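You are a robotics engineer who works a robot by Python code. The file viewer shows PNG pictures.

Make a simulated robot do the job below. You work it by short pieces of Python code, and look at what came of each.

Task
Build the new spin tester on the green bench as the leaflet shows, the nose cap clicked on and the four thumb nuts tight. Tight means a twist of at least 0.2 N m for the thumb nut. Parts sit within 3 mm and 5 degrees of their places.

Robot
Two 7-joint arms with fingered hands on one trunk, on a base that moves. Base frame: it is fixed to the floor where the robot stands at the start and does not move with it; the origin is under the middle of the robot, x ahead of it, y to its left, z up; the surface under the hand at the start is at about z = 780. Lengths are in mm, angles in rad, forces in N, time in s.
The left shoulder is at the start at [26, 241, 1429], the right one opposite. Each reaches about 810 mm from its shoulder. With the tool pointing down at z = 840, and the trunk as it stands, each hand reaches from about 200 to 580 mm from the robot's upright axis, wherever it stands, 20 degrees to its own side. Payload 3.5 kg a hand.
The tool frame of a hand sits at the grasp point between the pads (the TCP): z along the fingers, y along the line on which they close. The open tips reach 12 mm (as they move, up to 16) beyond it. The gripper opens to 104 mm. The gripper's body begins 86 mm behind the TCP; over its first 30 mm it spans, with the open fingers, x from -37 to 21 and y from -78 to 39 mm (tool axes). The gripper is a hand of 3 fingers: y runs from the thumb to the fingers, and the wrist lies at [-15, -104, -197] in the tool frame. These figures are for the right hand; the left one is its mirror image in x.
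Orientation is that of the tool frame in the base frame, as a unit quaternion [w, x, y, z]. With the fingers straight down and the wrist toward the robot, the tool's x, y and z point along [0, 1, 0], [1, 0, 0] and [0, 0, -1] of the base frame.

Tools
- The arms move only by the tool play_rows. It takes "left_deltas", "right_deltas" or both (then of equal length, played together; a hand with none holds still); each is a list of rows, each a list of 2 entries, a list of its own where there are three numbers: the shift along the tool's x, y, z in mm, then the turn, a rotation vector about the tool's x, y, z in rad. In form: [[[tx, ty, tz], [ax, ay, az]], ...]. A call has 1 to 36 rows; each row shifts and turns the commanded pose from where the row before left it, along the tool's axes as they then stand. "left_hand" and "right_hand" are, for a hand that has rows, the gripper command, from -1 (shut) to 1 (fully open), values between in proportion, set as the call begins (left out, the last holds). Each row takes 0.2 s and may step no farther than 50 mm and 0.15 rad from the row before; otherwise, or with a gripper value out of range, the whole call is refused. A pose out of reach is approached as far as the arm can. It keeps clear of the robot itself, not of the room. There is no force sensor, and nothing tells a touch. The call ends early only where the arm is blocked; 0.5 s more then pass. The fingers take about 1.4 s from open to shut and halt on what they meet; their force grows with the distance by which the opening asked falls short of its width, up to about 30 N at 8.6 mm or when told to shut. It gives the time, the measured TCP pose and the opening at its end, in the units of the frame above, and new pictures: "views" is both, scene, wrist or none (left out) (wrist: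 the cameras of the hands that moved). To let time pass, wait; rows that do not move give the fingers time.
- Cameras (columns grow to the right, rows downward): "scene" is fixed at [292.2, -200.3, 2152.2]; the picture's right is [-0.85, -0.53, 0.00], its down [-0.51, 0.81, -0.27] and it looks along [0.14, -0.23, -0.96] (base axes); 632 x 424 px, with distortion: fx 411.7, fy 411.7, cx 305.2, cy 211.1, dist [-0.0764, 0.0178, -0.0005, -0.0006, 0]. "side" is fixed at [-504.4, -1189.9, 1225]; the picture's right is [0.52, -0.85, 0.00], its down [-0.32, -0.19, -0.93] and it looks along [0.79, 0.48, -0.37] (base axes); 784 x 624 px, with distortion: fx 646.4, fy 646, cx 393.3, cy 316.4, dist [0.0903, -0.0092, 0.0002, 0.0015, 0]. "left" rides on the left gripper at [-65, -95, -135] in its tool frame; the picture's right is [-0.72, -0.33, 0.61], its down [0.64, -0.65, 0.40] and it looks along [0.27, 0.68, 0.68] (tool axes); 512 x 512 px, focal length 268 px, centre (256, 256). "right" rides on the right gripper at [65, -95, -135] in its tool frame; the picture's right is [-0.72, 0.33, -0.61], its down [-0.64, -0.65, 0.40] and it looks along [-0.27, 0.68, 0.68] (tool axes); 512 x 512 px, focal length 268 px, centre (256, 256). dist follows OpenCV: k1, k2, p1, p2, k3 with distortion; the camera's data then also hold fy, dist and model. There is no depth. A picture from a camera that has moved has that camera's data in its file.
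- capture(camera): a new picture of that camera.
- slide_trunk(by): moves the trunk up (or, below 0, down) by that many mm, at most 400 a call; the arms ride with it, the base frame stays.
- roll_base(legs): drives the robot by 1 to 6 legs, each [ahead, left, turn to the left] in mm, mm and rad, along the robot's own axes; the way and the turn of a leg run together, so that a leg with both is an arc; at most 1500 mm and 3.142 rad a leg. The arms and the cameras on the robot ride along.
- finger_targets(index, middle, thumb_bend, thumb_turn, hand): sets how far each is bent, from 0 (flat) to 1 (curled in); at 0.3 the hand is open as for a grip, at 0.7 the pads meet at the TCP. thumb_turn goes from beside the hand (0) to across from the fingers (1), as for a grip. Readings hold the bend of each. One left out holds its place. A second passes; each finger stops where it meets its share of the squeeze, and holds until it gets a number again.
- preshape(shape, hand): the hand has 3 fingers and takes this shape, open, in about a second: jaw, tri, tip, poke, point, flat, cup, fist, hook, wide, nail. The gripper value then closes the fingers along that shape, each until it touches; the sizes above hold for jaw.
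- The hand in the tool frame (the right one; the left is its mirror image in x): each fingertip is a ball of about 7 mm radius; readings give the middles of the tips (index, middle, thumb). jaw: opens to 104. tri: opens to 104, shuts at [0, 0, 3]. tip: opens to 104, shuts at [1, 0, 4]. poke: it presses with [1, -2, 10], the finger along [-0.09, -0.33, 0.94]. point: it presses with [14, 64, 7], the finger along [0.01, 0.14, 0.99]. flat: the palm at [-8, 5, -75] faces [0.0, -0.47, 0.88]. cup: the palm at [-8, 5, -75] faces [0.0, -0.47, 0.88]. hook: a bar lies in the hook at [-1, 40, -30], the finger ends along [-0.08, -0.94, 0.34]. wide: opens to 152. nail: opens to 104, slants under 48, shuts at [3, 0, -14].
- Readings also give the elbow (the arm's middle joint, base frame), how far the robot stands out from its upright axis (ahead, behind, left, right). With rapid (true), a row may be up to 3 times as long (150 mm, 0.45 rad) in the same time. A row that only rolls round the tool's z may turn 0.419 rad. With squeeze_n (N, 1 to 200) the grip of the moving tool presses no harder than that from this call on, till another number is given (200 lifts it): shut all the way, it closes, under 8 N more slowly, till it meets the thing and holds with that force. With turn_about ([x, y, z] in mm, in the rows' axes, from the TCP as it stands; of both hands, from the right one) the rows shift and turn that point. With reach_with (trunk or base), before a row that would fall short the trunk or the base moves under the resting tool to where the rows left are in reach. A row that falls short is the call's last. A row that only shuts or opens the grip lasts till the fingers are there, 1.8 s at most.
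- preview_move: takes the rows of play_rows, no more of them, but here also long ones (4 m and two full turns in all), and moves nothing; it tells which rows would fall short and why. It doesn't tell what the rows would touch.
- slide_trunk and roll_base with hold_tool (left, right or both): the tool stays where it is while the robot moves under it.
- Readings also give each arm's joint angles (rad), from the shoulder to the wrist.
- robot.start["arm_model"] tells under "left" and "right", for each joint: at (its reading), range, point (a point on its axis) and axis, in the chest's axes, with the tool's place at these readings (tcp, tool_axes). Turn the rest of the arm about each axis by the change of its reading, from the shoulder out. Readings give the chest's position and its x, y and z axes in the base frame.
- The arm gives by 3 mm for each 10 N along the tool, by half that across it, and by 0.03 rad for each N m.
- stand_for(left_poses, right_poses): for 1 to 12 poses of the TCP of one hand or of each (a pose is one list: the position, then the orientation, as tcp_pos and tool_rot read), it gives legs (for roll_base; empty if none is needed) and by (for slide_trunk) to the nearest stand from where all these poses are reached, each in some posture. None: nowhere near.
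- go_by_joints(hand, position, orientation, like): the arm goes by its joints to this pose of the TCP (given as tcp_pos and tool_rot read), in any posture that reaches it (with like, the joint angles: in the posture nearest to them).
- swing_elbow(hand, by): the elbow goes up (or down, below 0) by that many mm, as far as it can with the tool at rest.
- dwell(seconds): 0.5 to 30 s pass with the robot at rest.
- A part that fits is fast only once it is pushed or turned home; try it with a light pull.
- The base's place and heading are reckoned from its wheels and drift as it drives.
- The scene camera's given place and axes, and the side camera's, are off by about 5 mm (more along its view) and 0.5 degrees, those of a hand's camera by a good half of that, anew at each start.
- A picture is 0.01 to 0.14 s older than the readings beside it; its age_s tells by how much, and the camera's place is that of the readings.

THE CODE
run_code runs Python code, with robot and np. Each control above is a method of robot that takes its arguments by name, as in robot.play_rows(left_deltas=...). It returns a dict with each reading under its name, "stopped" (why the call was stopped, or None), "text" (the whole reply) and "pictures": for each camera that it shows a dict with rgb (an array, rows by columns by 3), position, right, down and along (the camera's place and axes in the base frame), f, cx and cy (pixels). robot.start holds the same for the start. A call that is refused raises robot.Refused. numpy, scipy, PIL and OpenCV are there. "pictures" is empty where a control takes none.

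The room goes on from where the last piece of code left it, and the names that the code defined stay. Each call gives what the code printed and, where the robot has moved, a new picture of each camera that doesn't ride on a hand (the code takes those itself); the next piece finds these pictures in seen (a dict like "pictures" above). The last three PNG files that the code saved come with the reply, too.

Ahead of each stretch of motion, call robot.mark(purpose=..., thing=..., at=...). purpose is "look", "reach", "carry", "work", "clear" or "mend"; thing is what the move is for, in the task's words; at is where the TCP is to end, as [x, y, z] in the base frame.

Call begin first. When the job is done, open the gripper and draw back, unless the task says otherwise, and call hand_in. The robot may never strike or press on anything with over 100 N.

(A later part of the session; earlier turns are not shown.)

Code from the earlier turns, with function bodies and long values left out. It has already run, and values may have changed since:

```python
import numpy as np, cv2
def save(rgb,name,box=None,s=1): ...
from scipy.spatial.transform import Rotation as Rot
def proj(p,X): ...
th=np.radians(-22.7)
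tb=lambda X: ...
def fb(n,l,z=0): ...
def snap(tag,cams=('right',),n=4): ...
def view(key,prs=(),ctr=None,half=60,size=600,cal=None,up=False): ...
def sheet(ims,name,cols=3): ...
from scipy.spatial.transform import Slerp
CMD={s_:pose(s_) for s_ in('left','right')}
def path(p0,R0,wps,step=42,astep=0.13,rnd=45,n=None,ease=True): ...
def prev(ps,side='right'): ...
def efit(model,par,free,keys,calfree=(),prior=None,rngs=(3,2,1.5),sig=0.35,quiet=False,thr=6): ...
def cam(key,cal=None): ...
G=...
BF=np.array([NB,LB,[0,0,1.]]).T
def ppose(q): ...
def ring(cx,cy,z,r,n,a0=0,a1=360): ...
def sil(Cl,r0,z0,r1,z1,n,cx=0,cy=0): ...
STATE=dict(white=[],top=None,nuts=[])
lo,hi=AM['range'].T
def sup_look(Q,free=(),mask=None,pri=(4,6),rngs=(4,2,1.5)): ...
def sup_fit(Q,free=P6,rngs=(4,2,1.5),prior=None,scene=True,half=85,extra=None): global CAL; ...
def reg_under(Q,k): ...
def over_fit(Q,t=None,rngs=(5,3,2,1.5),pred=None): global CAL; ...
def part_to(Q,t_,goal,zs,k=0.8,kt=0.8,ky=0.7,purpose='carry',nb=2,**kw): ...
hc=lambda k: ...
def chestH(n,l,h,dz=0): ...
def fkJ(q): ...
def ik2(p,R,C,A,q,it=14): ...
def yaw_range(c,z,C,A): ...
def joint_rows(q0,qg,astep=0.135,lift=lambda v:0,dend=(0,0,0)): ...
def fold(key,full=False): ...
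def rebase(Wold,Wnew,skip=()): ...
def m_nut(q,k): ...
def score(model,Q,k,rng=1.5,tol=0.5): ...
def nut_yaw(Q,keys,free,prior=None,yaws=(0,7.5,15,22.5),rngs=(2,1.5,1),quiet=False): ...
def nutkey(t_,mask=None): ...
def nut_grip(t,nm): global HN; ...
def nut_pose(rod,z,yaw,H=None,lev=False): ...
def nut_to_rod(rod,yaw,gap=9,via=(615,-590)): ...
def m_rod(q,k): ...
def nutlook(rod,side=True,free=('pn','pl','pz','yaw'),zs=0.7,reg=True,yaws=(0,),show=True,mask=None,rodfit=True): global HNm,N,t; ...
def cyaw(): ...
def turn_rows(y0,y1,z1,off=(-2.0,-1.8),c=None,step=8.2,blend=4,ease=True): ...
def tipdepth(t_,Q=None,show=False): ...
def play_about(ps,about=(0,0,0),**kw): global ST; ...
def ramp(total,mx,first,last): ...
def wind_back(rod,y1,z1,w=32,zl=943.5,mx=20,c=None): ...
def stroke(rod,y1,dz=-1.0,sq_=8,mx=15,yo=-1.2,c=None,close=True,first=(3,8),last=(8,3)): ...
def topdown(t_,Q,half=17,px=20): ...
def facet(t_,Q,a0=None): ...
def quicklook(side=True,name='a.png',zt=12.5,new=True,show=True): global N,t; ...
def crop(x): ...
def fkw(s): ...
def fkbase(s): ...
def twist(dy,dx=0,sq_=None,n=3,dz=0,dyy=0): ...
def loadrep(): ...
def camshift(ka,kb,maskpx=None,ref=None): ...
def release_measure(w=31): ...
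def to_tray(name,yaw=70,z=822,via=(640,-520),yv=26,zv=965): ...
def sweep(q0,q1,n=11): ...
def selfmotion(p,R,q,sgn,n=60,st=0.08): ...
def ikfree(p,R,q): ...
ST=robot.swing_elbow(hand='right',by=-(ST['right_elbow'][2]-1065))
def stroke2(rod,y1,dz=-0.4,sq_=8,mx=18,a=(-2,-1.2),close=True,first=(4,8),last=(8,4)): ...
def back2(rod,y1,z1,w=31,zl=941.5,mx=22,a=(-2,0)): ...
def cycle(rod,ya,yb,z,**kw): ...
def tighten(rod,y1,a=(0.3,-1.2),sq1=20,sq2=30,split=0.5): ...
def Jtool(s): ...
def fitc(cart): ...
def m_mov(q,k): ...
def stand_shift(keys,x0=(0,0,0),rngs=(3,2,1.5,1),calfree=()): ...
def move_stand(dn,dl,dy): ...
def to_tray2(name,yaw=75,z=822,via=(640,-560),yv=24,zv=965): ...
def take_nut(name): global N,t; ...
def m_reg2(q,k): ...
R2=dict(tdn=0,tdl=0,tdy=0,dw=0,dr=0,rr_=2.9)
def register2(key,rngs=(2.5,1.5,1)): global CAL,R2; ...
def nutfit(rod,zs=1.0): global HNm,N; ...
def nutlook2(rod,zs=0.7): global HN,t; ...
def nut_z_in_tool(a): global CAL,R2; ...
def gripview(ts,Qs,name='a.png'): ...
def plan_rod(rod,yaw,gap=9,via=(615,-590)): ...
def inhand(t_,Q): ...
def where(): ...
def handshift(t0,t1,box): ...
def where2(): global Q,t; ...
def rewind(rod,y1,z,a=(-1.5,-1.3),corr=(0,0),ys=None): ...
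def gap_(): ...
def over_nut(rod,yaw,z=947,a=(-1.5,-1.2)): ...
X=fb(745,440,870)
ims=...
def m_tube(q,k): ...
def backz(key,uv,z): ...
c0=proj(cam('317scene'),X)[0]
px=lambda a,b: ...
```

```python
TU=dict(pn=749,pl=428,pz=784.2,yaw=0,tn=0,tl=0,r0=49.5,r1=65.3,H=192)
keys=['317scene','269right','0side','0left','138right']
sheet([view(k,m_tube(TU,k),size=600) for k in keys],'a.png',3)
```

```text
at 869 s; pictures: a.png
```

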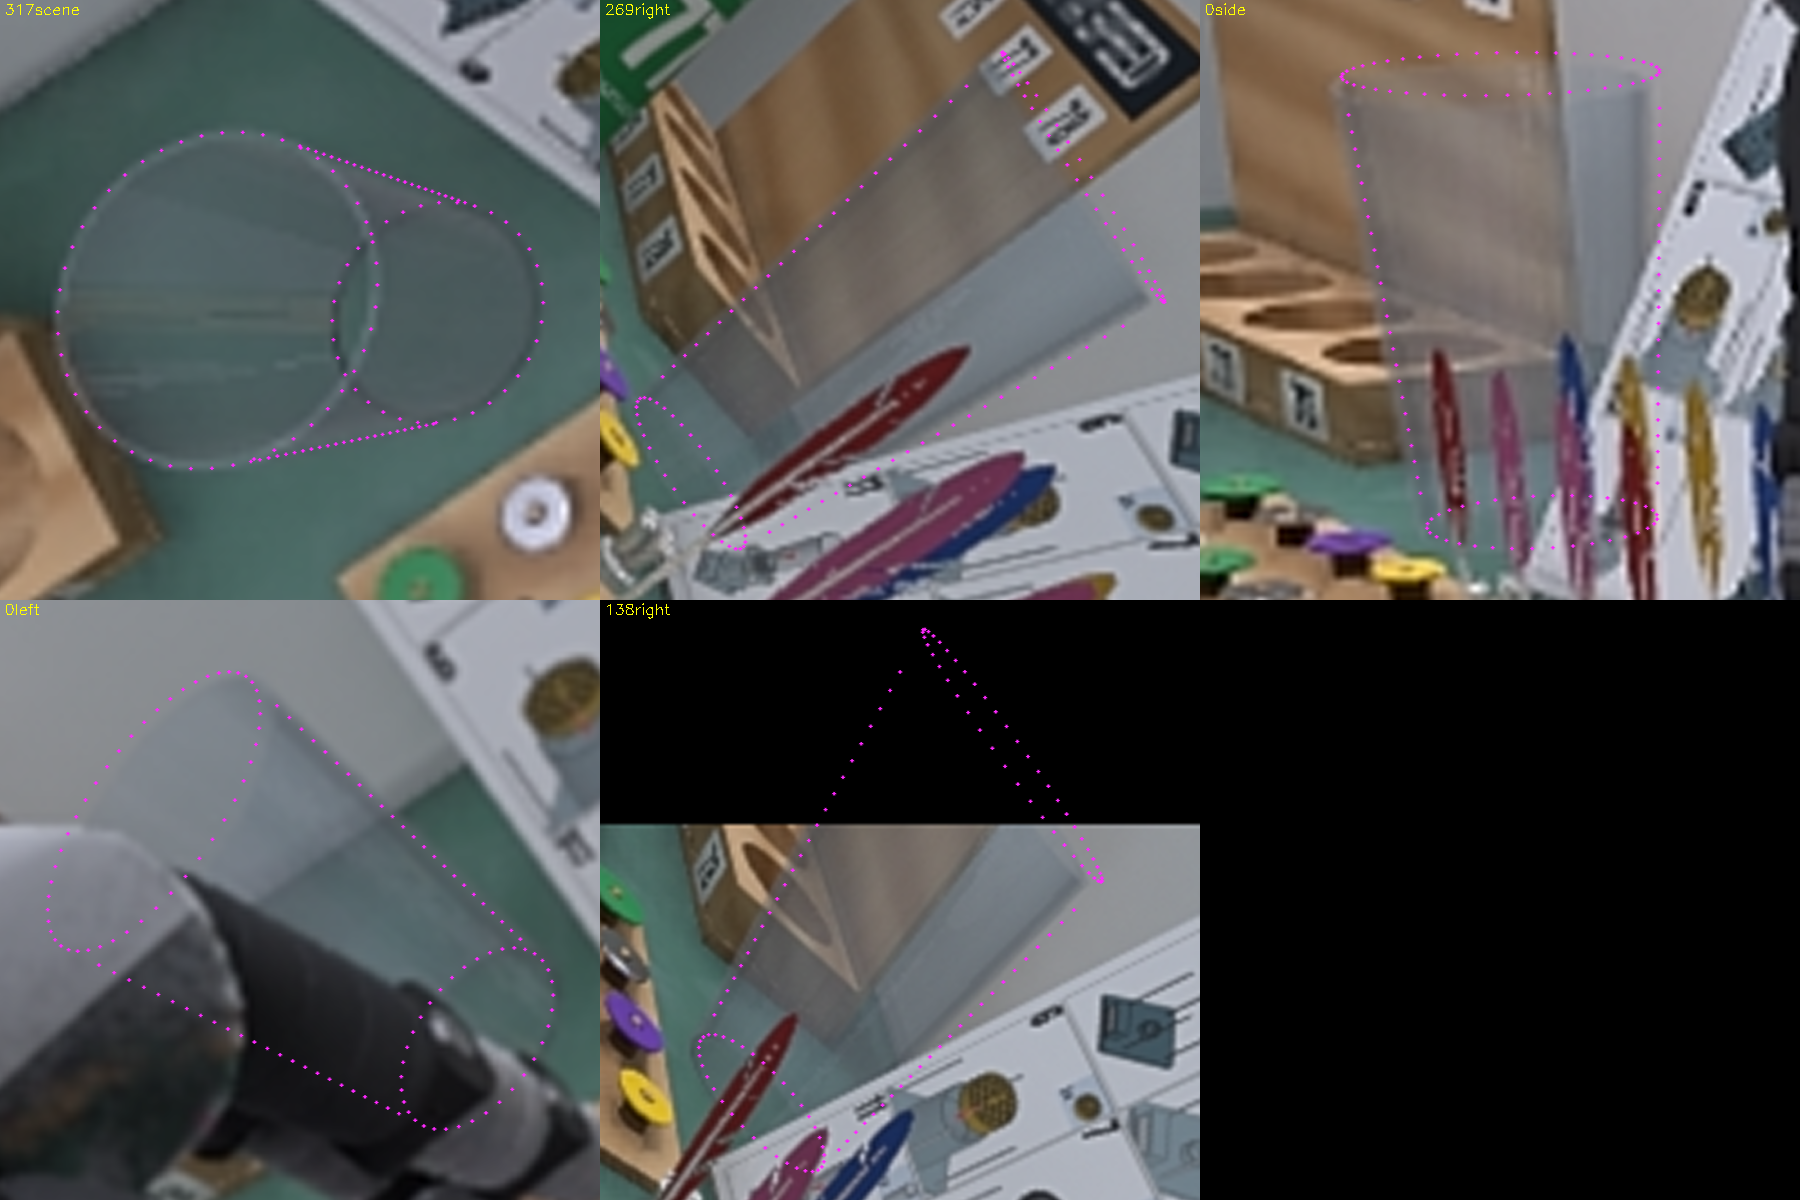

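```python
TU.update(pn=745,pl=429,H=187)
T1,_=efit(m_tube,TU,['pn','pl','r0','r1','H'],['269right','0side','138right','235right','0left'],rngs=(2.5,1.5,1),thr=2.5)
sheet([view(k,m_tube(T1,k),size=600) for k in keys+['235right']],'a.png',3)
T2,_=efit(m_tube,dict(T1,pn=749,pl=428,H=190),['pn','pl','r0','r1','H'],['317scene'],rngs=(2,1.5,1),thr=2.5)
print(STATE['top'],R2)
```

```text
pn=741.24(0.29)  pl=422.79(0.47)  r0=48.38(0.22)  r1=64.97(0.23)  H=188.17(0.11)
    269right 108/132 med 0.32;    0side 127/132 med 0.33;    138right 79/132 med 0.36;    235right 115/132 med 0.29;    0left 78/132 med 0.65;
pn=749.17(0.37)  pl=429.10(0.43)  r0=49.15(0.34)  r1=66.28(0.25)  H=190.05(1.17)
    317scene 128/132 med 0.22;
{'pn': np.float64(754.652363709291), 'pl': np.float64(-728.4099686098742), 'pz': np.float64(917.2739518603723), 'yaw': np.float64(4.471491642524732), 'tn': 0, 'tl': 0, 'w': 74.78, 't': 4.05, 'hs': 59.84, 'hr': 3.7, 'ro': 55.3, 'ri': 50.9, 'H': 13.2} {'tdn': np.float64(-0.2724907002371906), 'tdl': np.float64(0.5437708252790696), 'tdy': np.float64(0.302395382869743), 'dw': np.float64(-0.40407457487386544), 'dr': np.float64(0.499948279857936), 'rr_': 2.9}
at 869 s; pictures: a.png
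```

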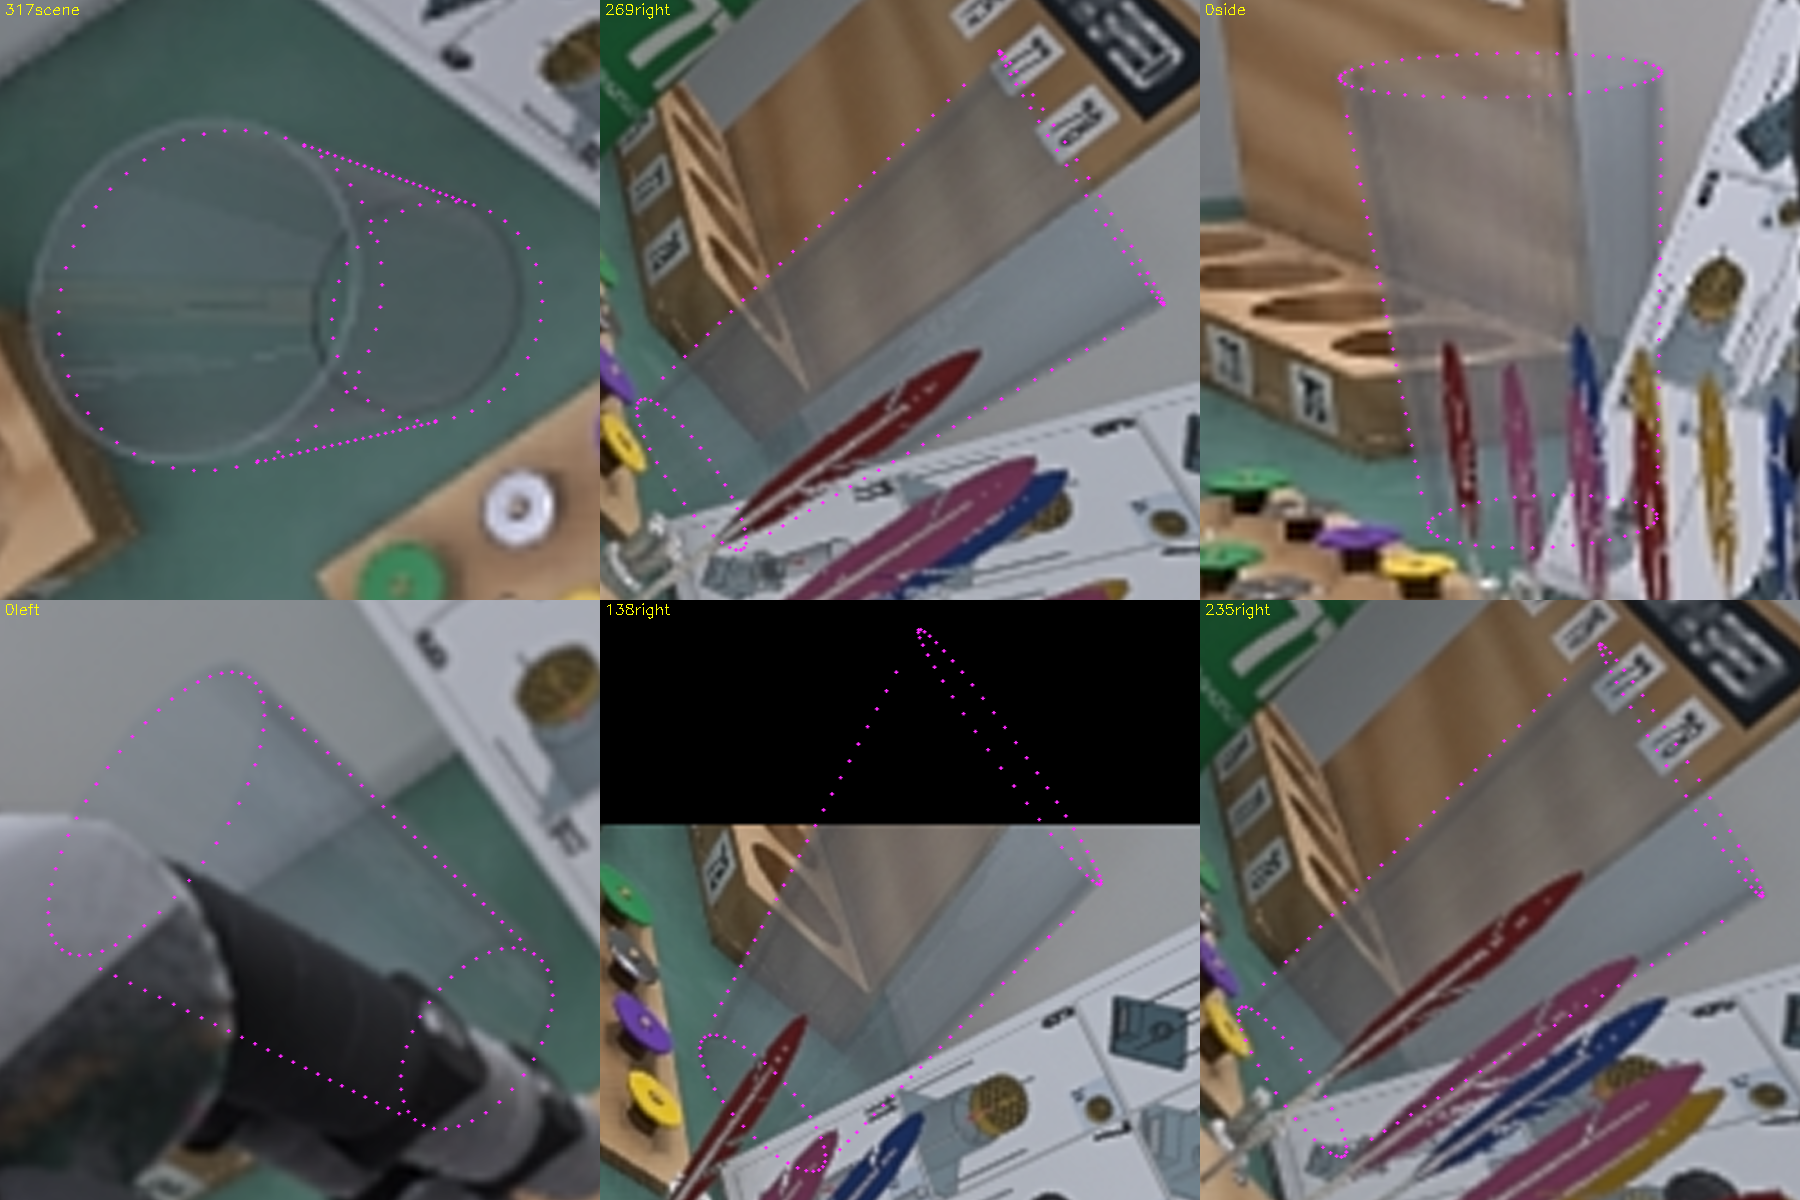

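```python
def ortho(key,z,n0,n1,l0,l1,s=1.0):
    p=cam(key); L,Nn=np.meshgrid(np.arange(l1,l0,-1/s),np.arange(n1,n0,-1/s)); X=np.c_[Nn.ravel(),L.ravel(),np.full(L.size,z)]@BF.T
    U=proj(p,X).astype(np.float32).reshape(*L.shape,2); U[(((X-p['position'])@p['along'])<1).reshape(L.shape)]=-10
    im=cv2.remap(p['rgb'],U[...,0],U[...,1],cv2.INTER_CUBIC); st=100 if s>0.6 else 200
    for n in range(int(np.ceil(n0/st))*st,n1,st):
        y=int((n1-n)*s); cv2.line(im,(0,y),(im.shape[1],y),(255,255,0),1); cv2.putText(im,str(n),(2,y-2),0,0.45,(255,255,0),1)
    for l in range(int(np.ceil(l0/st))*st,l1,st):
        x=int((l1-l)*s); cv2.line(im,(x,0),(x,im.shape[0]),(255,255,0),1); cv2.putText(im,str(l),(x+2,12),0,0.45,(255,255,0),1)
    return im
save(ortho('317scene',784.2,300,1000,-150,800,1.7),'a.png')
save(ortho('317left',0,-1400,1000,-600,2000,0.45),'b.png')
save(view('317left',(),ctr=(256,256),half=256,size=1024),'c.png')
print(np.round(tb(np.array([ST['robot x, y, heading'][0],ST['robot x, y, heading'][1],0])),1),np.degrees(ST['robot x, y, heading'][2]-th),ST['stands out'],ST['chest position'])
```

```text
[ 178.5 -458.9    0. ] 51.57707287459349 [362.0, 240.0, 458.0, 748.0] [-2.0, -491.3, 1386.4]
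at 869 s; pictures: a.png, b.png, c.png
```

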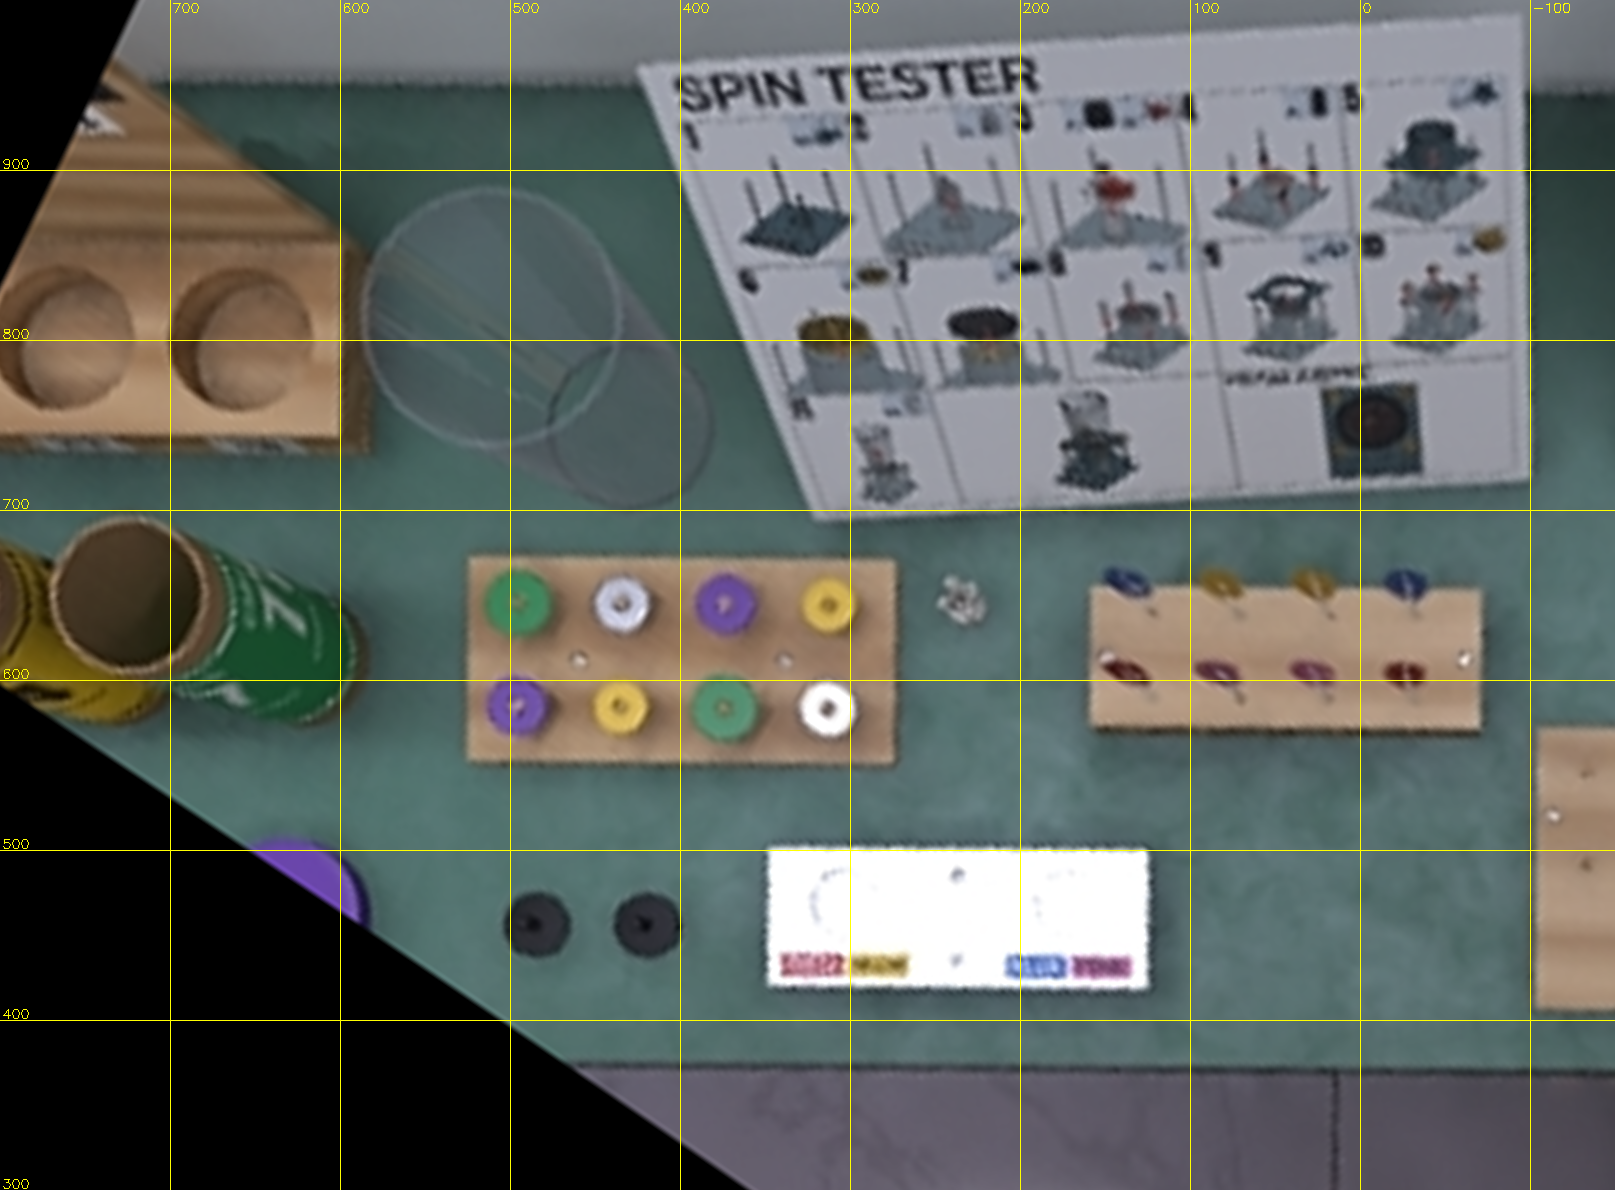

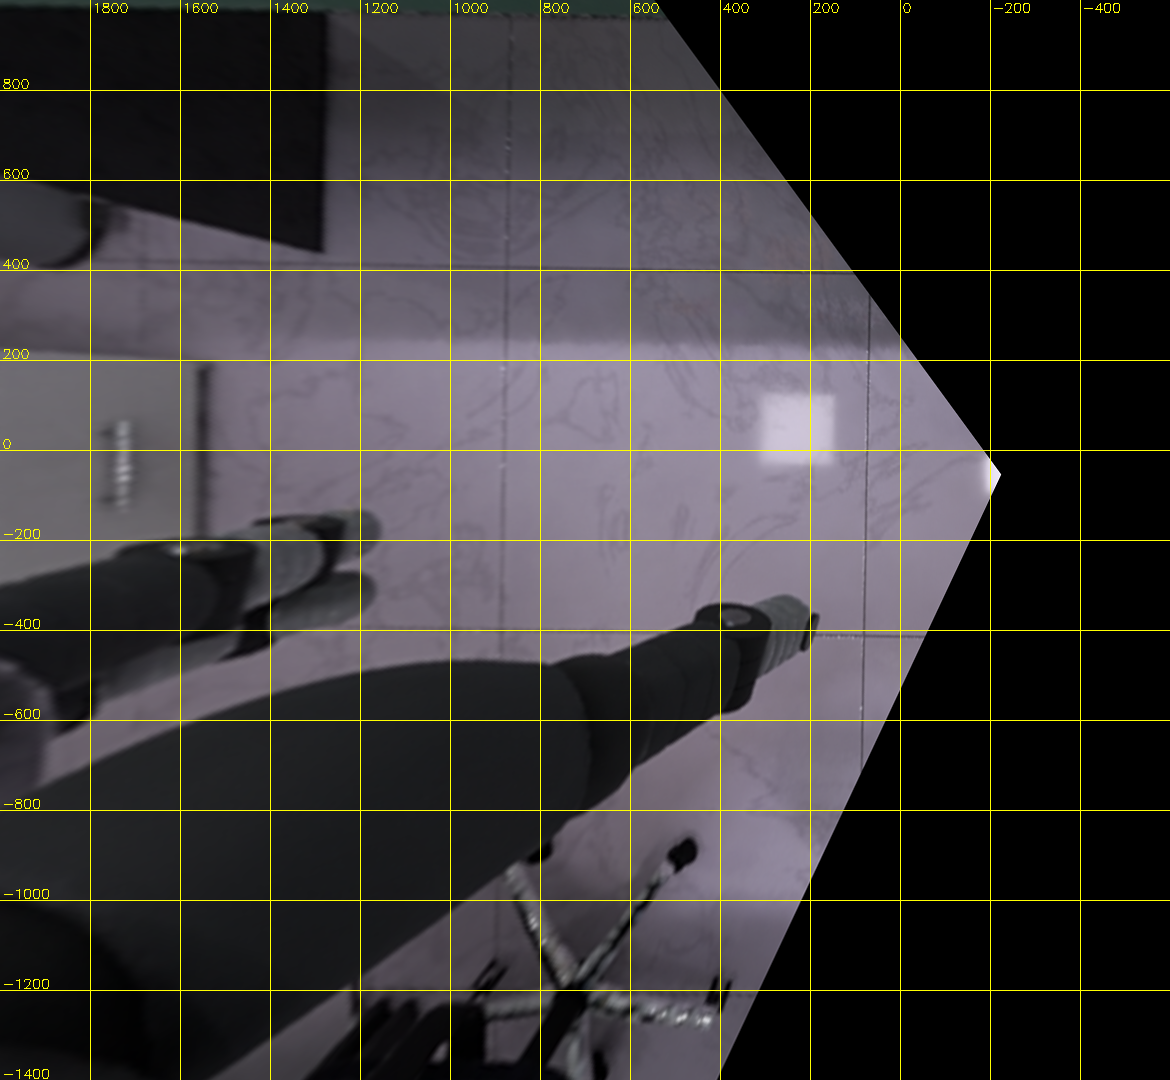

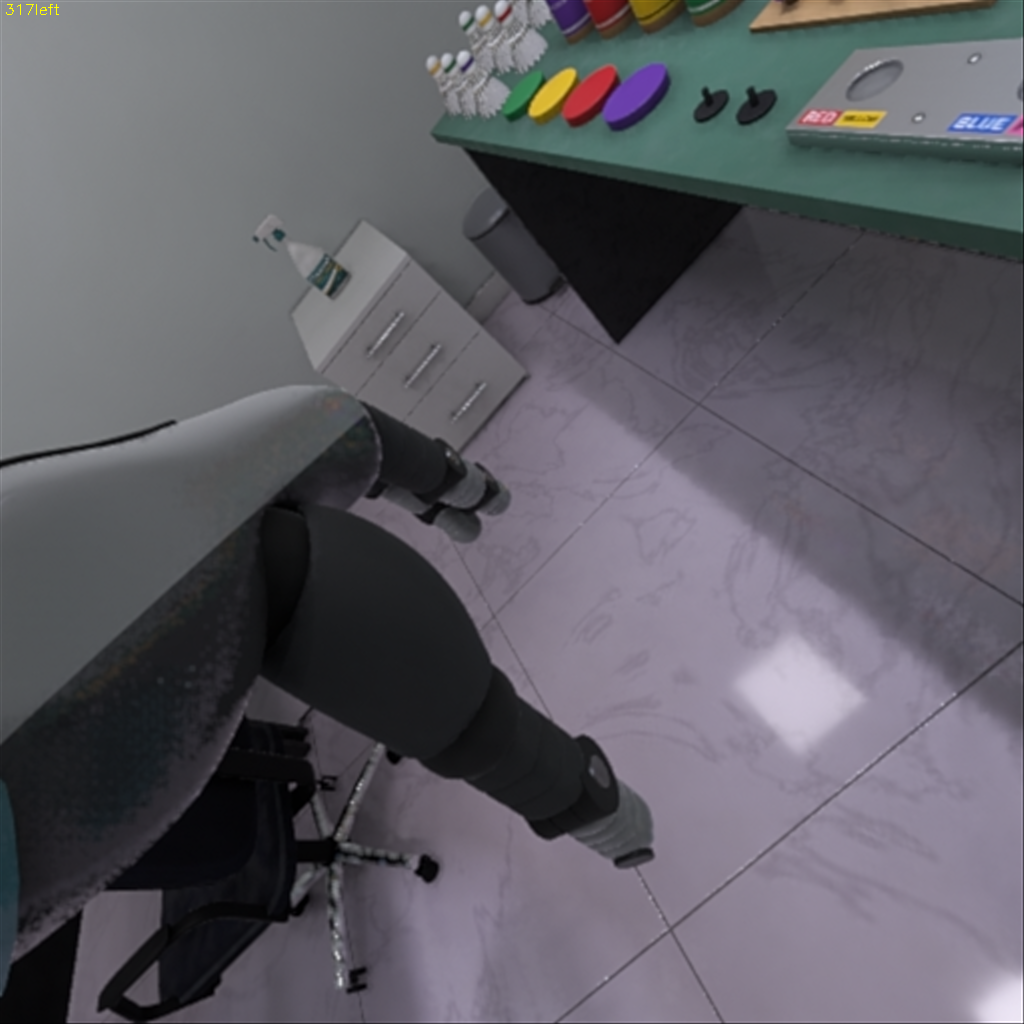

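```python
def Rs(phi,pitch=0):
    a,b=np.radians([phi,pitch]); z=np.array([np.cos(a)*np.cos(b),np.sin(a)*np.cos(b),-np.sin(b)]); y=np.array([np.sin(a),-np.cos(a),0]); x=np.cross(y,z)
    return BF@np.c_[x,y,z]
Cn=np.array(ST['chest position']); An=np.array(ST['chest axes']).T; U_,_,V_=np.linalg.svd(An); An=U_@V_
bx=np.array(ST['robot x, y, heading']); b0=tb(np.r_[bx[:2],0]); h0=np.degrees(bx[2]-th)
def chest2(n,l,h,dz=0):
    Z=Rot.from_euler('z',np.radians(h-h0)).as_matrix(); return np.r_[fb(n,l)[:2],0]+Z@(Cn-np.r_[bx[:2],0])+[0,0,dz],Z@An
rng_=np.random.default_rng(0)
def sols(p,R,C,A,n=14):
    out=[]
    for i in range(n):
        q0=np.array([-0.3,0.4,0.3,1.5,0,0,0])+rng_.normal(size=7)*[0.3,0.2,0.6,0.3,1.2,0.6,1.2]
        q,e,O=ik2(p,R,C,A,np.clip(q0,lo+0.1,hi-0.1),40)
        if e<1.5: out.append((np.min(np.minimum(q-lo,hi-q)),q,O))
    out.sort(key=lambda x:-x[0]); return out
def show(tag,p,R,C,A):
    s=sols(p,R,C,A)
    if not s: print(tag,'none'); return
    seen_=[]
    for m,q,O in s:
        if any(np.abs(q-u)[4:].max()<1.3 for u in seen_): continue
        seen_.append(q); print(tag,'margin',round(m,2),np.round(q,2),'elbow',np.round(tb(O[3])),'wrist',np.round(tb(O[5])))
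for phi in (-20,0,20,40,60):
    show(f'stand phi {phi}',fb(755,-727,1060),Rs(phi,5),Cn,An)
for l,dz in ((300,-100),(400,0),(450,0),(450,-100),(600,0)):
    for phi in (10,30,50):
        show(f'tube l{l} dz{dz} phi {phi}',fb(747,427,922),Rs(phi,5),*chest2(175,l,51,dz))
```

```text
stand phi -20 margin 0.35 [-0.31 -0.05  0.58  1.87  1.78  1.33 -0.06] elbow [ 341. -649. 1093.] wrist [ 605. -561. 1062.]
stand phi -20 margin 0.17 [ 1.11 -0.23  2.35  1.87  2.   -0.53 -1.26] elbow [ 508. -358. 1229.] wrist [ 605. -561. 1062.]
stand phi 0 margin 0.38 [-0.58 -0.02  0.56  1.98  1.87  1.01  0.05] elbow [ 300. -714. 1125.] wrist [ 557. -623. 1062.]
stand phi 0 margin 0.27 [-0.82  0.64  0.1   1.98 -0.89 -1.69 -2.73] elbow [ 432. -828. 1206.] wrist [ 557. -623. 1062.]
stand phi 20 margin 0.36 [-0.74 -0.04  0.69  1.96  1.75  0.54  0.3 ] elbow [ 273. -744. 1153.] wrist [ 533. -697. 1062.]
stand phi 20 margin 0.24 [-0.92  0.23  0.47  1.96 -1.27 -0.88 -2.72] elbow [ 316. -812. 1195.] wrist [ 533. -697. 1062.]
stand phi 20 margin 0.09 [ 0.72 -0.16  2.32  1.96 -1.96  1.1   2.91] elbow [ 478. -434. 1141.] wrist [ 533. -697. 1062.]
stand phi 40 margin 0.38 [-0.77 -0.01  0.88  1.82  0.4   0.22  1.72] elbow [ 276. -759. 1163.] wrist [ 536. -774. 1062.]
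stand phi 40 margin 0.18 [-0.36 -0.22  1.33  1.82  1.86 -0.49 -0.05] elbow [ 290. -648. 1105.] wrist [ 536. -774. 1062.]
stand phi 40 margin 0.16 [-0.37  1.48 -1.32  1.82 -0.78 -1.85 -1.75] elbow [ 612. -785. 1331.] wrist [ 536. -774. 1062.]
stand phi 60 margin 0.38 [-0.31 -0.02  1.51  1.57  1.84 -1.02 -0.05] elbow [ 345. -678. 1100.] wrist [ 566. -846. 1062.]
stand phi 60 margin 0.24 [-0.45  1.48 -1.35  1.57  2.04  1.77  1.55] elbow [ 609. -789. 1333.] wrist [ 566. -846. 1062.]
stand phi 60 margin 0.18 [-0.97  0.3   0.76  1.58  0.21  0.57  2.13] elbow [ 332. -832. 1216.] wrist [ 566. -846. 1062.]
tube l300 dz-100 phi 10 margin 0.28 [ 0.21 -0.12 -0.14  1.21  1.54  1.53  0.11] elbow [405. 258. 997.] wrist [534. 495. 924.]
tube l300 dz-100 phi 30 margin 0.47 [-0.01  0.07 -0.24  1.51  1.67  1.25  0.04] elbow [405. 172. 984.] wrist [524. 419. 924.]
tube l300 dz-100 phi 30 margin 0.13 [ 0.43  0.57 -1.17  1.51 -0.74 -1.88 -2.79] elbow [ 565.  169. 1043.] wrist [524. 418. 924.]
tube l300 dz-100 phi 50 margin 0.57 [-0.19  0.17 -0.13  1.68  1.68  0.81  0.06] elbow [397. 111. 989.] wrist [540. 343. 924.]
tube l300 dz-100 phi 50 margin 0.33 [ 0.44  0.81 -1.34  1.68 -0.79 -1.63 -2.68] elbow [ 600.  118. 1080.] wrist [540. 343. 924.]
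tube l400 dz0 phi 10 margin 0.35 [ 0.08 -0.05 -0.01  1.01  1.5   1.39  0.46] elbow [ 399.  311. 1086.] wrist [534. 495. 924.]
tube l400 dz0 phi 10 margin 0.32 [ 0.08 -0.03 -0.04  1.01 -1.62 -1.41 -2.68] elbow [ 402.  309. 1086.] wrist [534. 495. 924.]
tube l400 dz0 phi 30 margin 0.4 [ 0.09  0.52 -0.91  1.24 -0.99 -1.61 -2.53] elbow [ 507.  214. 1114.] wrist [524. 418. 924.]
tube l400 dz0 phi 30 margin 0.33 [-0.14 -0.07  0.16  1.24  1.2   0.93  0.53] elbow [ 356.  261. 1084.] wrist [524. 419. 924.]
tube l400 dz0 phi 50 margin 0.79 [-0.26  0.39 -0.29  1.32  1.51  0.97  0.67] elbow [ 434.  160. 1108.] wrist [540. 343. 924.]
tube l400 dz0 phi 50 margin 0.58 [ 0.06  0.73 -1.07  1.32 -1.09 -1.42 -2.37] elbow [ 539.  171. 1145.] wrist [540. 343. 924.]
tube l450 dz0 phi 10 margin 0.39 [-0.06 -0.01  0.04  1.16  1.5   1.32  0.45] elbow [ 383.  322. 1083.] wrist [534. 495. 924.]
tube l450 dz0 phi 10 margin 0.33 [-0.03  0.21 -0.33  1.16 -1.28 -1.57 -2.67] elbow [ 432.  293. 1088.] wrist [534. 495. 924.]
tube l450 dz0 phi 30 margin 0.55 [-0.26  0.15 -0.05  1.33  1.49  1.07  0.53] elbow [ 381.  245. 1092.] wrist [524. 419. 924.]
tube l450 dz0 phi 30 margin 0.46 [-0.13  0.51 -0.62  1.33 -1.17 -1.48 -2.54] elbow [ 474.  219. 1114.] wrist [524. 418. 924.]
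tube l450 dz0 phi 50 margin 0.77 [-0.38  0.36 -0.12  1.36  1.36  0.87  0.78] elbow [ 410.  185. 1115.] wrist [540. 343. 924.]
tube l450 dz0 phi 50 margin 0.66 [-0.39  0.3  -0.04  1.36 -1.87 -0.81 -2.34] elbow [ 396.  192. 1111.] wrist [540. 343. 924.]
tube l450 dz0 phi 50 margin 0.23 [-0.25 -0.17  0.63  1.36  0.03  0.46  1.53] elbow [ 320.  294. 1091.] wrist [540. 343. 924.]
tube l450 dz-100 phi 10 margin 0.41 [-0.2   0.01  0.01  1.68  1.63  1.35  0.05] elbow [361. 285. 986.] wrist [534. 495. 924.]
tube l450 dz-100 phi 30 margin 0.55 [-0.42  0.15  0.02  1.83  1.69  1.03  0.13] elbow [ 355.  210. 1004.] wrist [524. 419. 924.]
tube l450 dz-100 phi 30 margin 0.16 [ 0.01  0.9  -0.97  1.83 -0.83 -1.85 -2.65] elbow [ 563.  189. 1079.] wrist [524. 418. 924.]
tube l450 dz-100 phi 50 margin 0.59 [-0.56  0.19  0.2   1.85  1.54  0.56  0.35] elbow [ 344.  170. 1025.] wrist [540. 343. 924.]
tube l450 dz-100 phi 50 margin 0.47 [-0.15  1.08 -0.94  1.85 -1.   -1.54 -2.49] elbow [ 574.  148. 1123.] wrist [540. 343. 924.]
tube l450 dz-100 phi 50 margin 0.16 [-0.38 -0.24  0.6   1.85  0.19  0.12  1.38] elbow [ 279.  279. 1004.] wrist [540. 343. 924.]
tube l600 dz0 phi 10 margin 0.54 [-0.39  0.14  0.15  1.37  1.62  1.18  0.56] elbow [ 361.  366. 1102.] wrist [534. 495. 924.]
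tube l600 dz0 phi 10 margin 0.42 [-0.39  0.15  0.15  1.37 -1.52 -1.19 -2.58] elbow [ 362.  365. 1102.] wrist [534. 495. 924.]
tube l600 dz0 phi 30 margin 0.61 [-0.54  0.22  0.2   1.37  1.36  0.9   0.83] elbow [ 354.  319. 1124.] wrist [524. 418. 924.]
tube l600 dz0 phi 30 margin 0.61 [-0.55  0.25  0.16  1.37 -1.74 -0.93 -2.32] elbow [ 360.  315. 1126.] wrist [524. 418. 924.]
tube l600 dz0 phi 50 margin 0.56 [-0.34  0.94 -0.94  1.26 -1.21 -1.45 -1.93] elbow [ 527.  281. 1197.] wrist [540. 343. 924.]
tube l600 dz0 phi 50 margin 0.56 [-0.59  0.27  0.34  1.25  0.74  0.71  1.41] elbow [ 361.  300. 1135.] wrist [540. 343. 924.]
at 869 s; pictures: none, as the robot has not moved
```

```python
qn=np.array(ST['right_joint angles'],float); p0,R0=CMD['right']
pf,Rf=fkbase(ST); dW=p0-pf; dR=R0@Rf.T; print('cmd-fk',np.round(tb(dW),1))
qa,e,_=ik2(pf+[0,0,32],Rf,Cn,An,qn,3); 
trav=fb(625,-555,990); Rt=Rs(30,5)
qb,e,O=ik2(trav,Rt,Cn,An,np.array([-0.55,0.2,0.2,1.6,1.5,0.95,0.45]),12); print(np.round(qa,2),np.round(qb,2),e)
for u in np.linspace(0,1,11):
    T,B,J,O=fkJ(qa+(qb-qa)*u); P=Cn+An@T; Rw=An@B
    print(round(u,1),'tcp',np.round(tb(P)),'z',np.round(tb(Rw[:,2]),2),'elbow',np.round(tb(Cn+An@O[3])),'wrist',np.round(tb(Cn+An@O[5])),'cam',np.round(tb(P+Rw@[65,-95,-135])),'fing',np.round(tb(P+Rw@[-5,80,0])),'thumb',np.round(tb(P+Rw@[0,-80,0])))
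```

```text
cmd-fk [-0.6  2.9  3.1]
[-0.7   0.66  0.99  1.35  1.3  -0.9  -0.6 ] [-0.78  0.06 -0.06  1.85  1.38  1.14  0.5 ] 9.104994268156e-13
0.0 tcp [ 822. -787.  963.] z [-0.  0. -1.] elbow [ 461. -823. 1209.] wrist [ 736. -847. 1160.] cam [ 709. -771. 1099.] fing [ 896. -756.  963.] thumb [ 751. -822.  963.]
0.1 tcp [ 819. -759.  939.] z [ 0.07  0.08 -0.99] elbow [ 444. -820. 1199.] wrist [ 714. -826. 1125.] cam [ 698. -743. 1068.] fing [ 896. -735.  946.] thumb [ 745. -787.  932.]
0.2 tcp [ 812. -727.  920.] z [ 0.14  0.18 -0.97] elbow [ 427. -816. 1189.] wrist [ 688. -802. 1091.] cam [ 684. -713. 1043.] fing [ 889. -712.  935.] thumb [ 736. -747.  906.]
0.3 tcp [ 800. -694.  908.] z [ 0.22  0.28 -0.93] elbow [ 409. -811. 1181.] wrist [ 659. -777. 1061.] cam [ 666. -682. 1024.] fing [ 877. -688.  928.] thumb [ 723. -704.  887.]
0.4 tcp [ 783. -660.  903.] z [ 0.31  0.39 -0.87] elbow [ 390. -805. 1174.] wrist [ 626. -750. 1034.] cam [ 644. -652. 1013.] fing [ 859. -665.  928.] thumb [ 708. -660.  877.]
0.5 tcp [ 764. -629.  905.] z [ 0.39  0.49 -0.78] elbow [ 371. -798. 1168.] wrist [ 591. -721. 1013.] cam [ 620. -624. 1009.] fing [ 837. -645.  932.] thumb [ 690. -616.  876.]
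0.6 tcp [ 741. -601.  914.] z [ 0.49  0.57 -0.66] elbow [ 352. -791. 1164.] wrist [ 554. -691.  996.] cam [ 592. -598. 1011.] fing [ 811. -630.  940.] thumb [ 671. -575.  884.]
0.7 tcp [ 715. -579.  928.] z [ 0.58  0.62 -0.53] elbow [ 333. -782. 1160.] wrist [ 515. -660.  986.] cam [ 563. -576. 1019.] fing [ 780. -621.  950.] thumb [ 650. -540.  902.]
0.8 tcp [ 688. -564.  947.] z [ 0.68  0.63 -0.38] elbow [ 315. -773. 1158.] wrist [ 476. -628.  982.] cam [ 532. -559. 1032.] fing [ 746. -617.  962.] thumb [ 629. -513.  927.]
0.9 tcp [ 658. -556.  968.] z [ 0.78  0.59 -0.23] elbow [ 296. -763. 1157.] wrist [ 438. -596.  984.] cam [ 500. -546. 1048.] fing [ 707. -618.  974.] thumb [ 608. -494.  957.]
1.0 tcp [ 625. -555.  990.] z [ 0.86  0.5  -0.09] elbow [ 278. -753. 1157.] wrist [ 402. -563.  992.] cam [ 466. -537. 1067.] fing [ 665. -625.  985.] thumb [ 585. -486.  990.]
at 869 s; pictures: none, as the robot has not moved
```

```python
def shaped(qa,qb,wps,C,A,N_=120,rnd=60):
    P0=C+A@fkJ(qa)[0]; pp=path(P0,np.eye(3),[(w,None) for w in wps],n=N_,ease=False,rnd=rnd); out=[]; dq=np.zeros(7)
    for i,(P,_) in enumerate(pp):
        u=(i+1)/N_; ql=qa+(qb-qa)*u; dq=dq*0.0; q=ql.copy()
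        for _ in range(12):
            T,B,J,O=fkJ(q); e=(A.T@(P-C)-T)/300; Jp=np.linalg.pinv(J[:3,:4]); q[:4]+=np.clip(Jp@e+(np.eye(4)-Jp@J[:3,:4])@(ql-q)[:4]*0.5,-.2,.2)
        T,B,J,O=fkJ(q); out.append((C+A@T,A@B,q,C+O@A.T))
    return out
JJ=shaped(qa,qb,[fb(812,-772,1012),fb(730,-670,1030),trav],Cn,An)
for P,Rw,q,O in JJ[::10]+[JJ[-1]]:
    print('tcp',np.round(tb(P)),'z',np.round(tb(Rw[:,2]),2),'q',np.round(q,2),'elbow',np.round(tb(O[3])),'wrist',np.round(tb(O[5])),'fing z',round((P+Rw@[-5,90,0])[2]),'thumb z',round((P+Rw@[0,-90,0])[2]))
def resample(JJ,P0,R0_,astep=0.135,step=42,dp=np.zeros(3),dR=np.eye(3),first=0.6):
    S=[(P0,R0_)]+[(a[0],a[1]) for a in JJ]
    s=np.r_[0,np.cumsum([max(Rot.from_matrix(a[1].T@b[1]).magnitude()/astep,np.linalg.norm(a[0]-b[0])/step) for a,b in zip(S[:-1],S[1:])])]
    n=int(np.ceil(s[-1]+1.4)); w=np.ones(n); w[0]=first; w[-1]=.35; w[-2]=.75; us=np.cumsum(w)/w.sum()*s[-1]
    sl=Slerp(s,Rot.from_matrix(np.array([a[1] for a in S]))); X_=np.array([a[0] for a in S])
    return [(np.array([np.interp(v,s,X_[:,k]) for k in range(3)])+dp,dR@sl(min(v,s[-1])).as_matrix()) for v in us]
ps1=[(p0+[0,0,7],R0),(p0+[0,0,24],R0)]
ps2=resample(JJ,pf+[0,0,32],Rf,dp=dW,dR=dR); print(len(ps2)); print(prev(ps1+ps2))
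```

```text
tcp [ 822. -786.  966.] z [ 0.01  0.   -1.  ] q [-0.72  0.65  1.    1.38  1.3  -0.88 -0.6 ] elbow [ 457. -825. 1210.] wrist [ 732. -846. 1162.] fing z 967 thumb z 965
tcp [ 816. -778.  992.] z [ 0.16  0.04 -0.99] q [-0.83  0.55  1.02  1.57  1.31 -0.71 -0.5 ] elbow [ 420. -837. 1216.] wrist [ 696. -840. 1171.] fing z 1006 thumb z 978
tcp [ 803. -760. 1009.] z [ 0.27  0.11 -0.96] q [-0.9   0.45  1.01  1.71  1.32 -0.54 -0.41] elbow [ 384. -840. 1217.] wrist [ 659. -829. 1166.] fing z 1035 thumb z 982
tcp [ 786. -740. 1017.] z [ 0.36  0.2  -0.91] q [-0.94  0.36  0.96  1.82  1.33 -0.37 -0.32] elbow [ 354. -838. 1217.] wrist [ 625. -815. 1153.] fing z 1052 thumb z 981
tcp [ 769. -718. 1022.] z [ 0.43  0.3  -0.85] q [-0.97  0.28  0.89  1.9   1.33 -0.2  -0.23] elbow [ 329. -833. 1218.] wrist [ 594. -798. 1137.] fing z 1063 thumb z 979
tcp [ 751. -696. 1024.] z [ 0.5   0.39 -0.78] q [-0.99  0.22  0.8   1.95  1.34 -0.03 -0.14] elbow [ 308. -827. 1218.] wrist [ 566. -779. 1118.] fing z 1068 thumb z 978
tcp [ 733. -675. 1024.] z [ 0.55  0.47 -0.69] q [-1.01  0.17  0.69  1.99  1.35  0.14 -0.04] elbow [ 293. -821. 1217.] wrist [ 538. -756. 1099.] fing z 1068 thumb z 978
tcp [ 715. -654. 1022.] z [ 0.61  0.53 -0.59] q [-1.01  0.14  0.57  2.01  1.35  0.31  0.05] elbow [ 282. -814. 1214.] wrist [ 513. -731. 1079.] fing z 1062 thumb z 979
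tcp [ 696. -633. 1017.] z [ 0.66  0.57 -0.49] q [-1.    0.12  0.44  2.01  1.36  0.48  0.14] elbow [ 276. -806. 1209.] wrist [ 488. -702. 1058.] fing z 1050 thumb z 980
tcp [ 678. -613. 1010.] z [ 0.71  0.59 -0.38] q [-0.97  0.1   0.31  1.99  1.37  0.65  0.23] elbow [ 273. -797. 1200.] wrist [ 464. -671. 1039.] fing z 1035 thumb z 981
tcp [ 660. -593. 1003.] z [ 0.76  0.58 -0.27] q [-0.92  0.09  0.17  1.96  1.37  0.82  0.32] elbow [ 273. -786. 1187.] wrist [ 441. -636. 1021.] fing z 1018 thumb z 984
tcp [ 641. -573.  996.] z [ 0.82  0.55 -0.17] q [-0.85  0.08  0.04  1.91  1.38  0.99  0.41] elbow [ 275. -770. 1172.] wrist [ 420. -599. 1005.] fing z 1000 thumb z 987
tcp [ 625. -555.  990.] z [ 0.86  0.5  -0.09] q [-0.78  0.06 -0.06  1.85  1.38  1.14  0.5 ] elbow [ 278. -753. 1157.] wrist [ 402. -563.  992.] fing z 985 thumb z 990
18
right hand would fall short: row 17, 18, 19, 20 (row 17: the arm would meet the robot's body; short by 21.0 mm and 0.122 rad; another posture of the arm reaches the last pose; with reach_with the robot looks for a place from which the rows are in reach)
right fingertips at the last pose, as now bent (base frame): [[372.0, -775.0, 998.0], [371.0, -775.0, 981.0], [365.0, -727.0, 992.0]]
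at 869 s; pictures: scene, side
```

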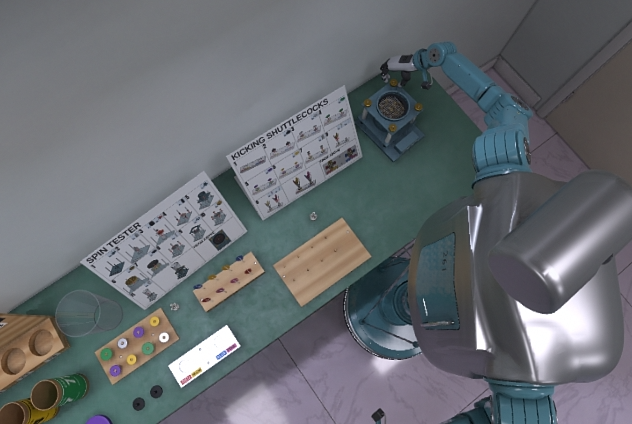

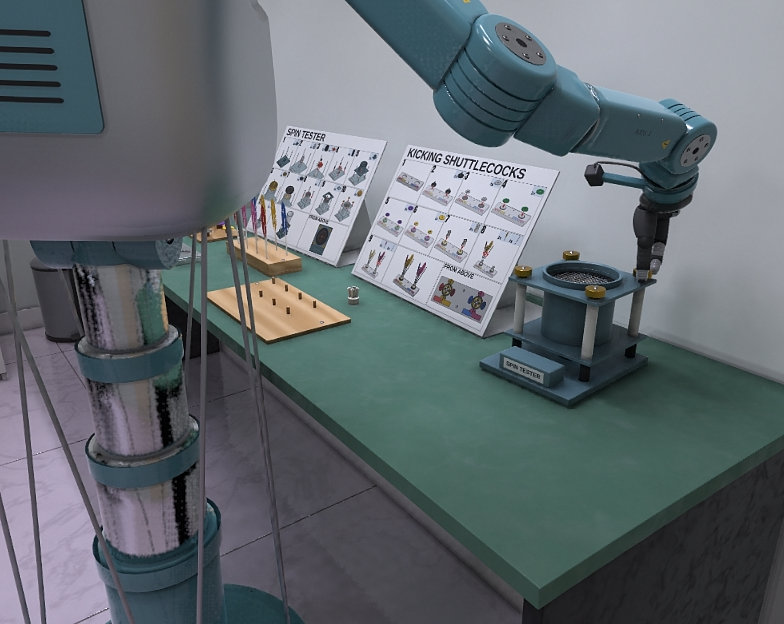

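```python
B2=(110,440,h0); sh=fb(b0[0]-B2[0],b0[1]-B2[1],0)
PHI=30; HG=125; Rt=Rs(PHI,5); grasp=fb(747,427,784.2+HG); zt_=Rt[:,2]*[1,1,0]; zt_/=np.linalg.norm(zt_)
pre=grasp-125*zt_; trav=np.r_[(pre+sh)[:2],1003]; print(np.round(tb(trav)))
qb,e,O=ik2(trav,Rt,Cn,An,np.array([-0.55,0.2,0.2,1.6,1.5,0.95,0.45]),12); print(np.round(qb,2),e)
JJ=shaped(qa,qb,[fb(815,-772,1012),fb(765,-670,1035),trav],Cn,An)
for P,Rw,q,O in JJ[::12]+[JJ[-1]]:
    print('tcp',np.round(tb(P)),'q',np.round(q,2),'elbow',np.round(tb(O[3])),'fing',np.round(tb(P+Rw@[-5,90,0])),'thumb',np.round(tb(P+Rw@[0,-90,0])),'cam',np.round(tb(P+Rw@[65,-95,-135])))
ps2=resample(JJ,pf+[0,0,32],Rf,dp=dW,dR=dR); print(len(ps2))
ex=[(pre+sh+[0,0,h],Rt) for h in(50,0)]+[(grasp+sh+zt_*d,Rt) for d in (-80,-40,0,15)]+[(grasp+sh+[0,0,h],Rt) for h in(40,80)]+[(pre+sh+[0,0,h],Rt) for h in(150,190)]
print(prev(ps1+ps2+ex))
```

```text
[ 707. -534. 1003.]
[-0.61  0.09  0.08  1.85  1.54  0.99  0.33] 1.141206497547435e-12
tcp [ 822. -786.  966.] q [-0.72  0.65  1.    1.37  1.31 -0.88 -0.6 ] elbow [ 458. -824. 1209.] fing [ 905. -751.  967.] thumb [ 741. -826.  965.] cam [ 706. -770. 1099.]
tcp [ 817. -776.  995.] q [-0.83  0.54  1.03  1.57  1.33 -0.69 -0.5 ] elbow [ 417. -836. 1213.] fing [ 901. -748. 1012.] thumb [ 735. -809.  978.] cam [ 683. -759. 1109.]
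tcp [ 806. -754. 1013.] q [-0.88  0.43  1.01  1.71  1.35 -0.5  -0.41] elbow [ 380. -835. 1210.] fing [ 889. -736. 1043.] thumb [ 725. -777.  982.] cam [ 660. -738. 1111.]
tcp [ 793. -727. 1022.] q [-0.9   0.33  0.95  1.81  1.38 -0.32 -0.32] elbow [ 351. -829. 1206.] fing [ 874. -722. 1062.] thumb [ 713. -737.  981.] cam [ 639. -713. 1110.]
tcp [ 780. -700. 1027.] q [-0.91  0.26  0.86  1.88  1.4  -0.13 -0.22] elbow [ 329. -821. 1201.] fing [ 858. -710. 1072.] thumb [ 703. -695.  981.] cam [ 622. -686. 1107.]
tcp [ 767. -672. 1029.] q [-0.9   0.21  0.75  1.93  1.43  0.06 -0.13] elbow [ 314. -811. 1195.] fing [ 841. -697. 1073.] thumb [ 693. -651.  982.] cam [ 607. -659. 1104.]
tcp [ 754. -644. 1027.] q [-0.88  0.17  0.62  1.95  1.45  0.25 -0.04] elbow [ 305. -800. 1186.] fing [ 824. -684. 1067.] thumb [ 684. -607.  984.] cam [ 593. -631. 1100.]
tcp [ 742. -616. 1022.] q [-0.84  0.14  0.48  1.95  1.47  0.44  0.05] elbow [ 302. -788. 1175.] fing [ 807. -670. 1054.] thumb [ 677. -565.  987.] cam [ 581. -603. 1095.]
tcp [ 730. -588. 1016.] q [-0.78  0.13  0.34  1.93  1.5   0.63  0.15] elbow [ 303. -772. 1161.] fing [ 789. -653. 1036.] thumb [ 671. -525.  991.] cam [ 569. -575. 1089.]
tcp [ 718. -560. 1009.] q [-0.7   0.11  0.2   1.9   1.52  0.81  0.24] elbow [ 308. -752. 1144.] fing [ 770. -633. 1016.] thumb [ 666. -488.  997.] cam [ 558. -545. 1084.]
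tcp [ 707. -534. 1003.] q [-0.61  0.09  0.08  1.85  1.54  0.99  0.33] elbow [ 315. -729. 1128.] fing [ 752. -613.  998.] thumb [ 662. -456. 1003.] cam [ 548. -516. 1080.]
18
every row is in reach
right fingertips at the last pose, as now bent (base frame): [[455.0, -792.0, 1104.0], [454.0, -792.0, 1087.0], [448.0, -744.0, 1098.0]]
at 869 s; pictures: scene, side
```

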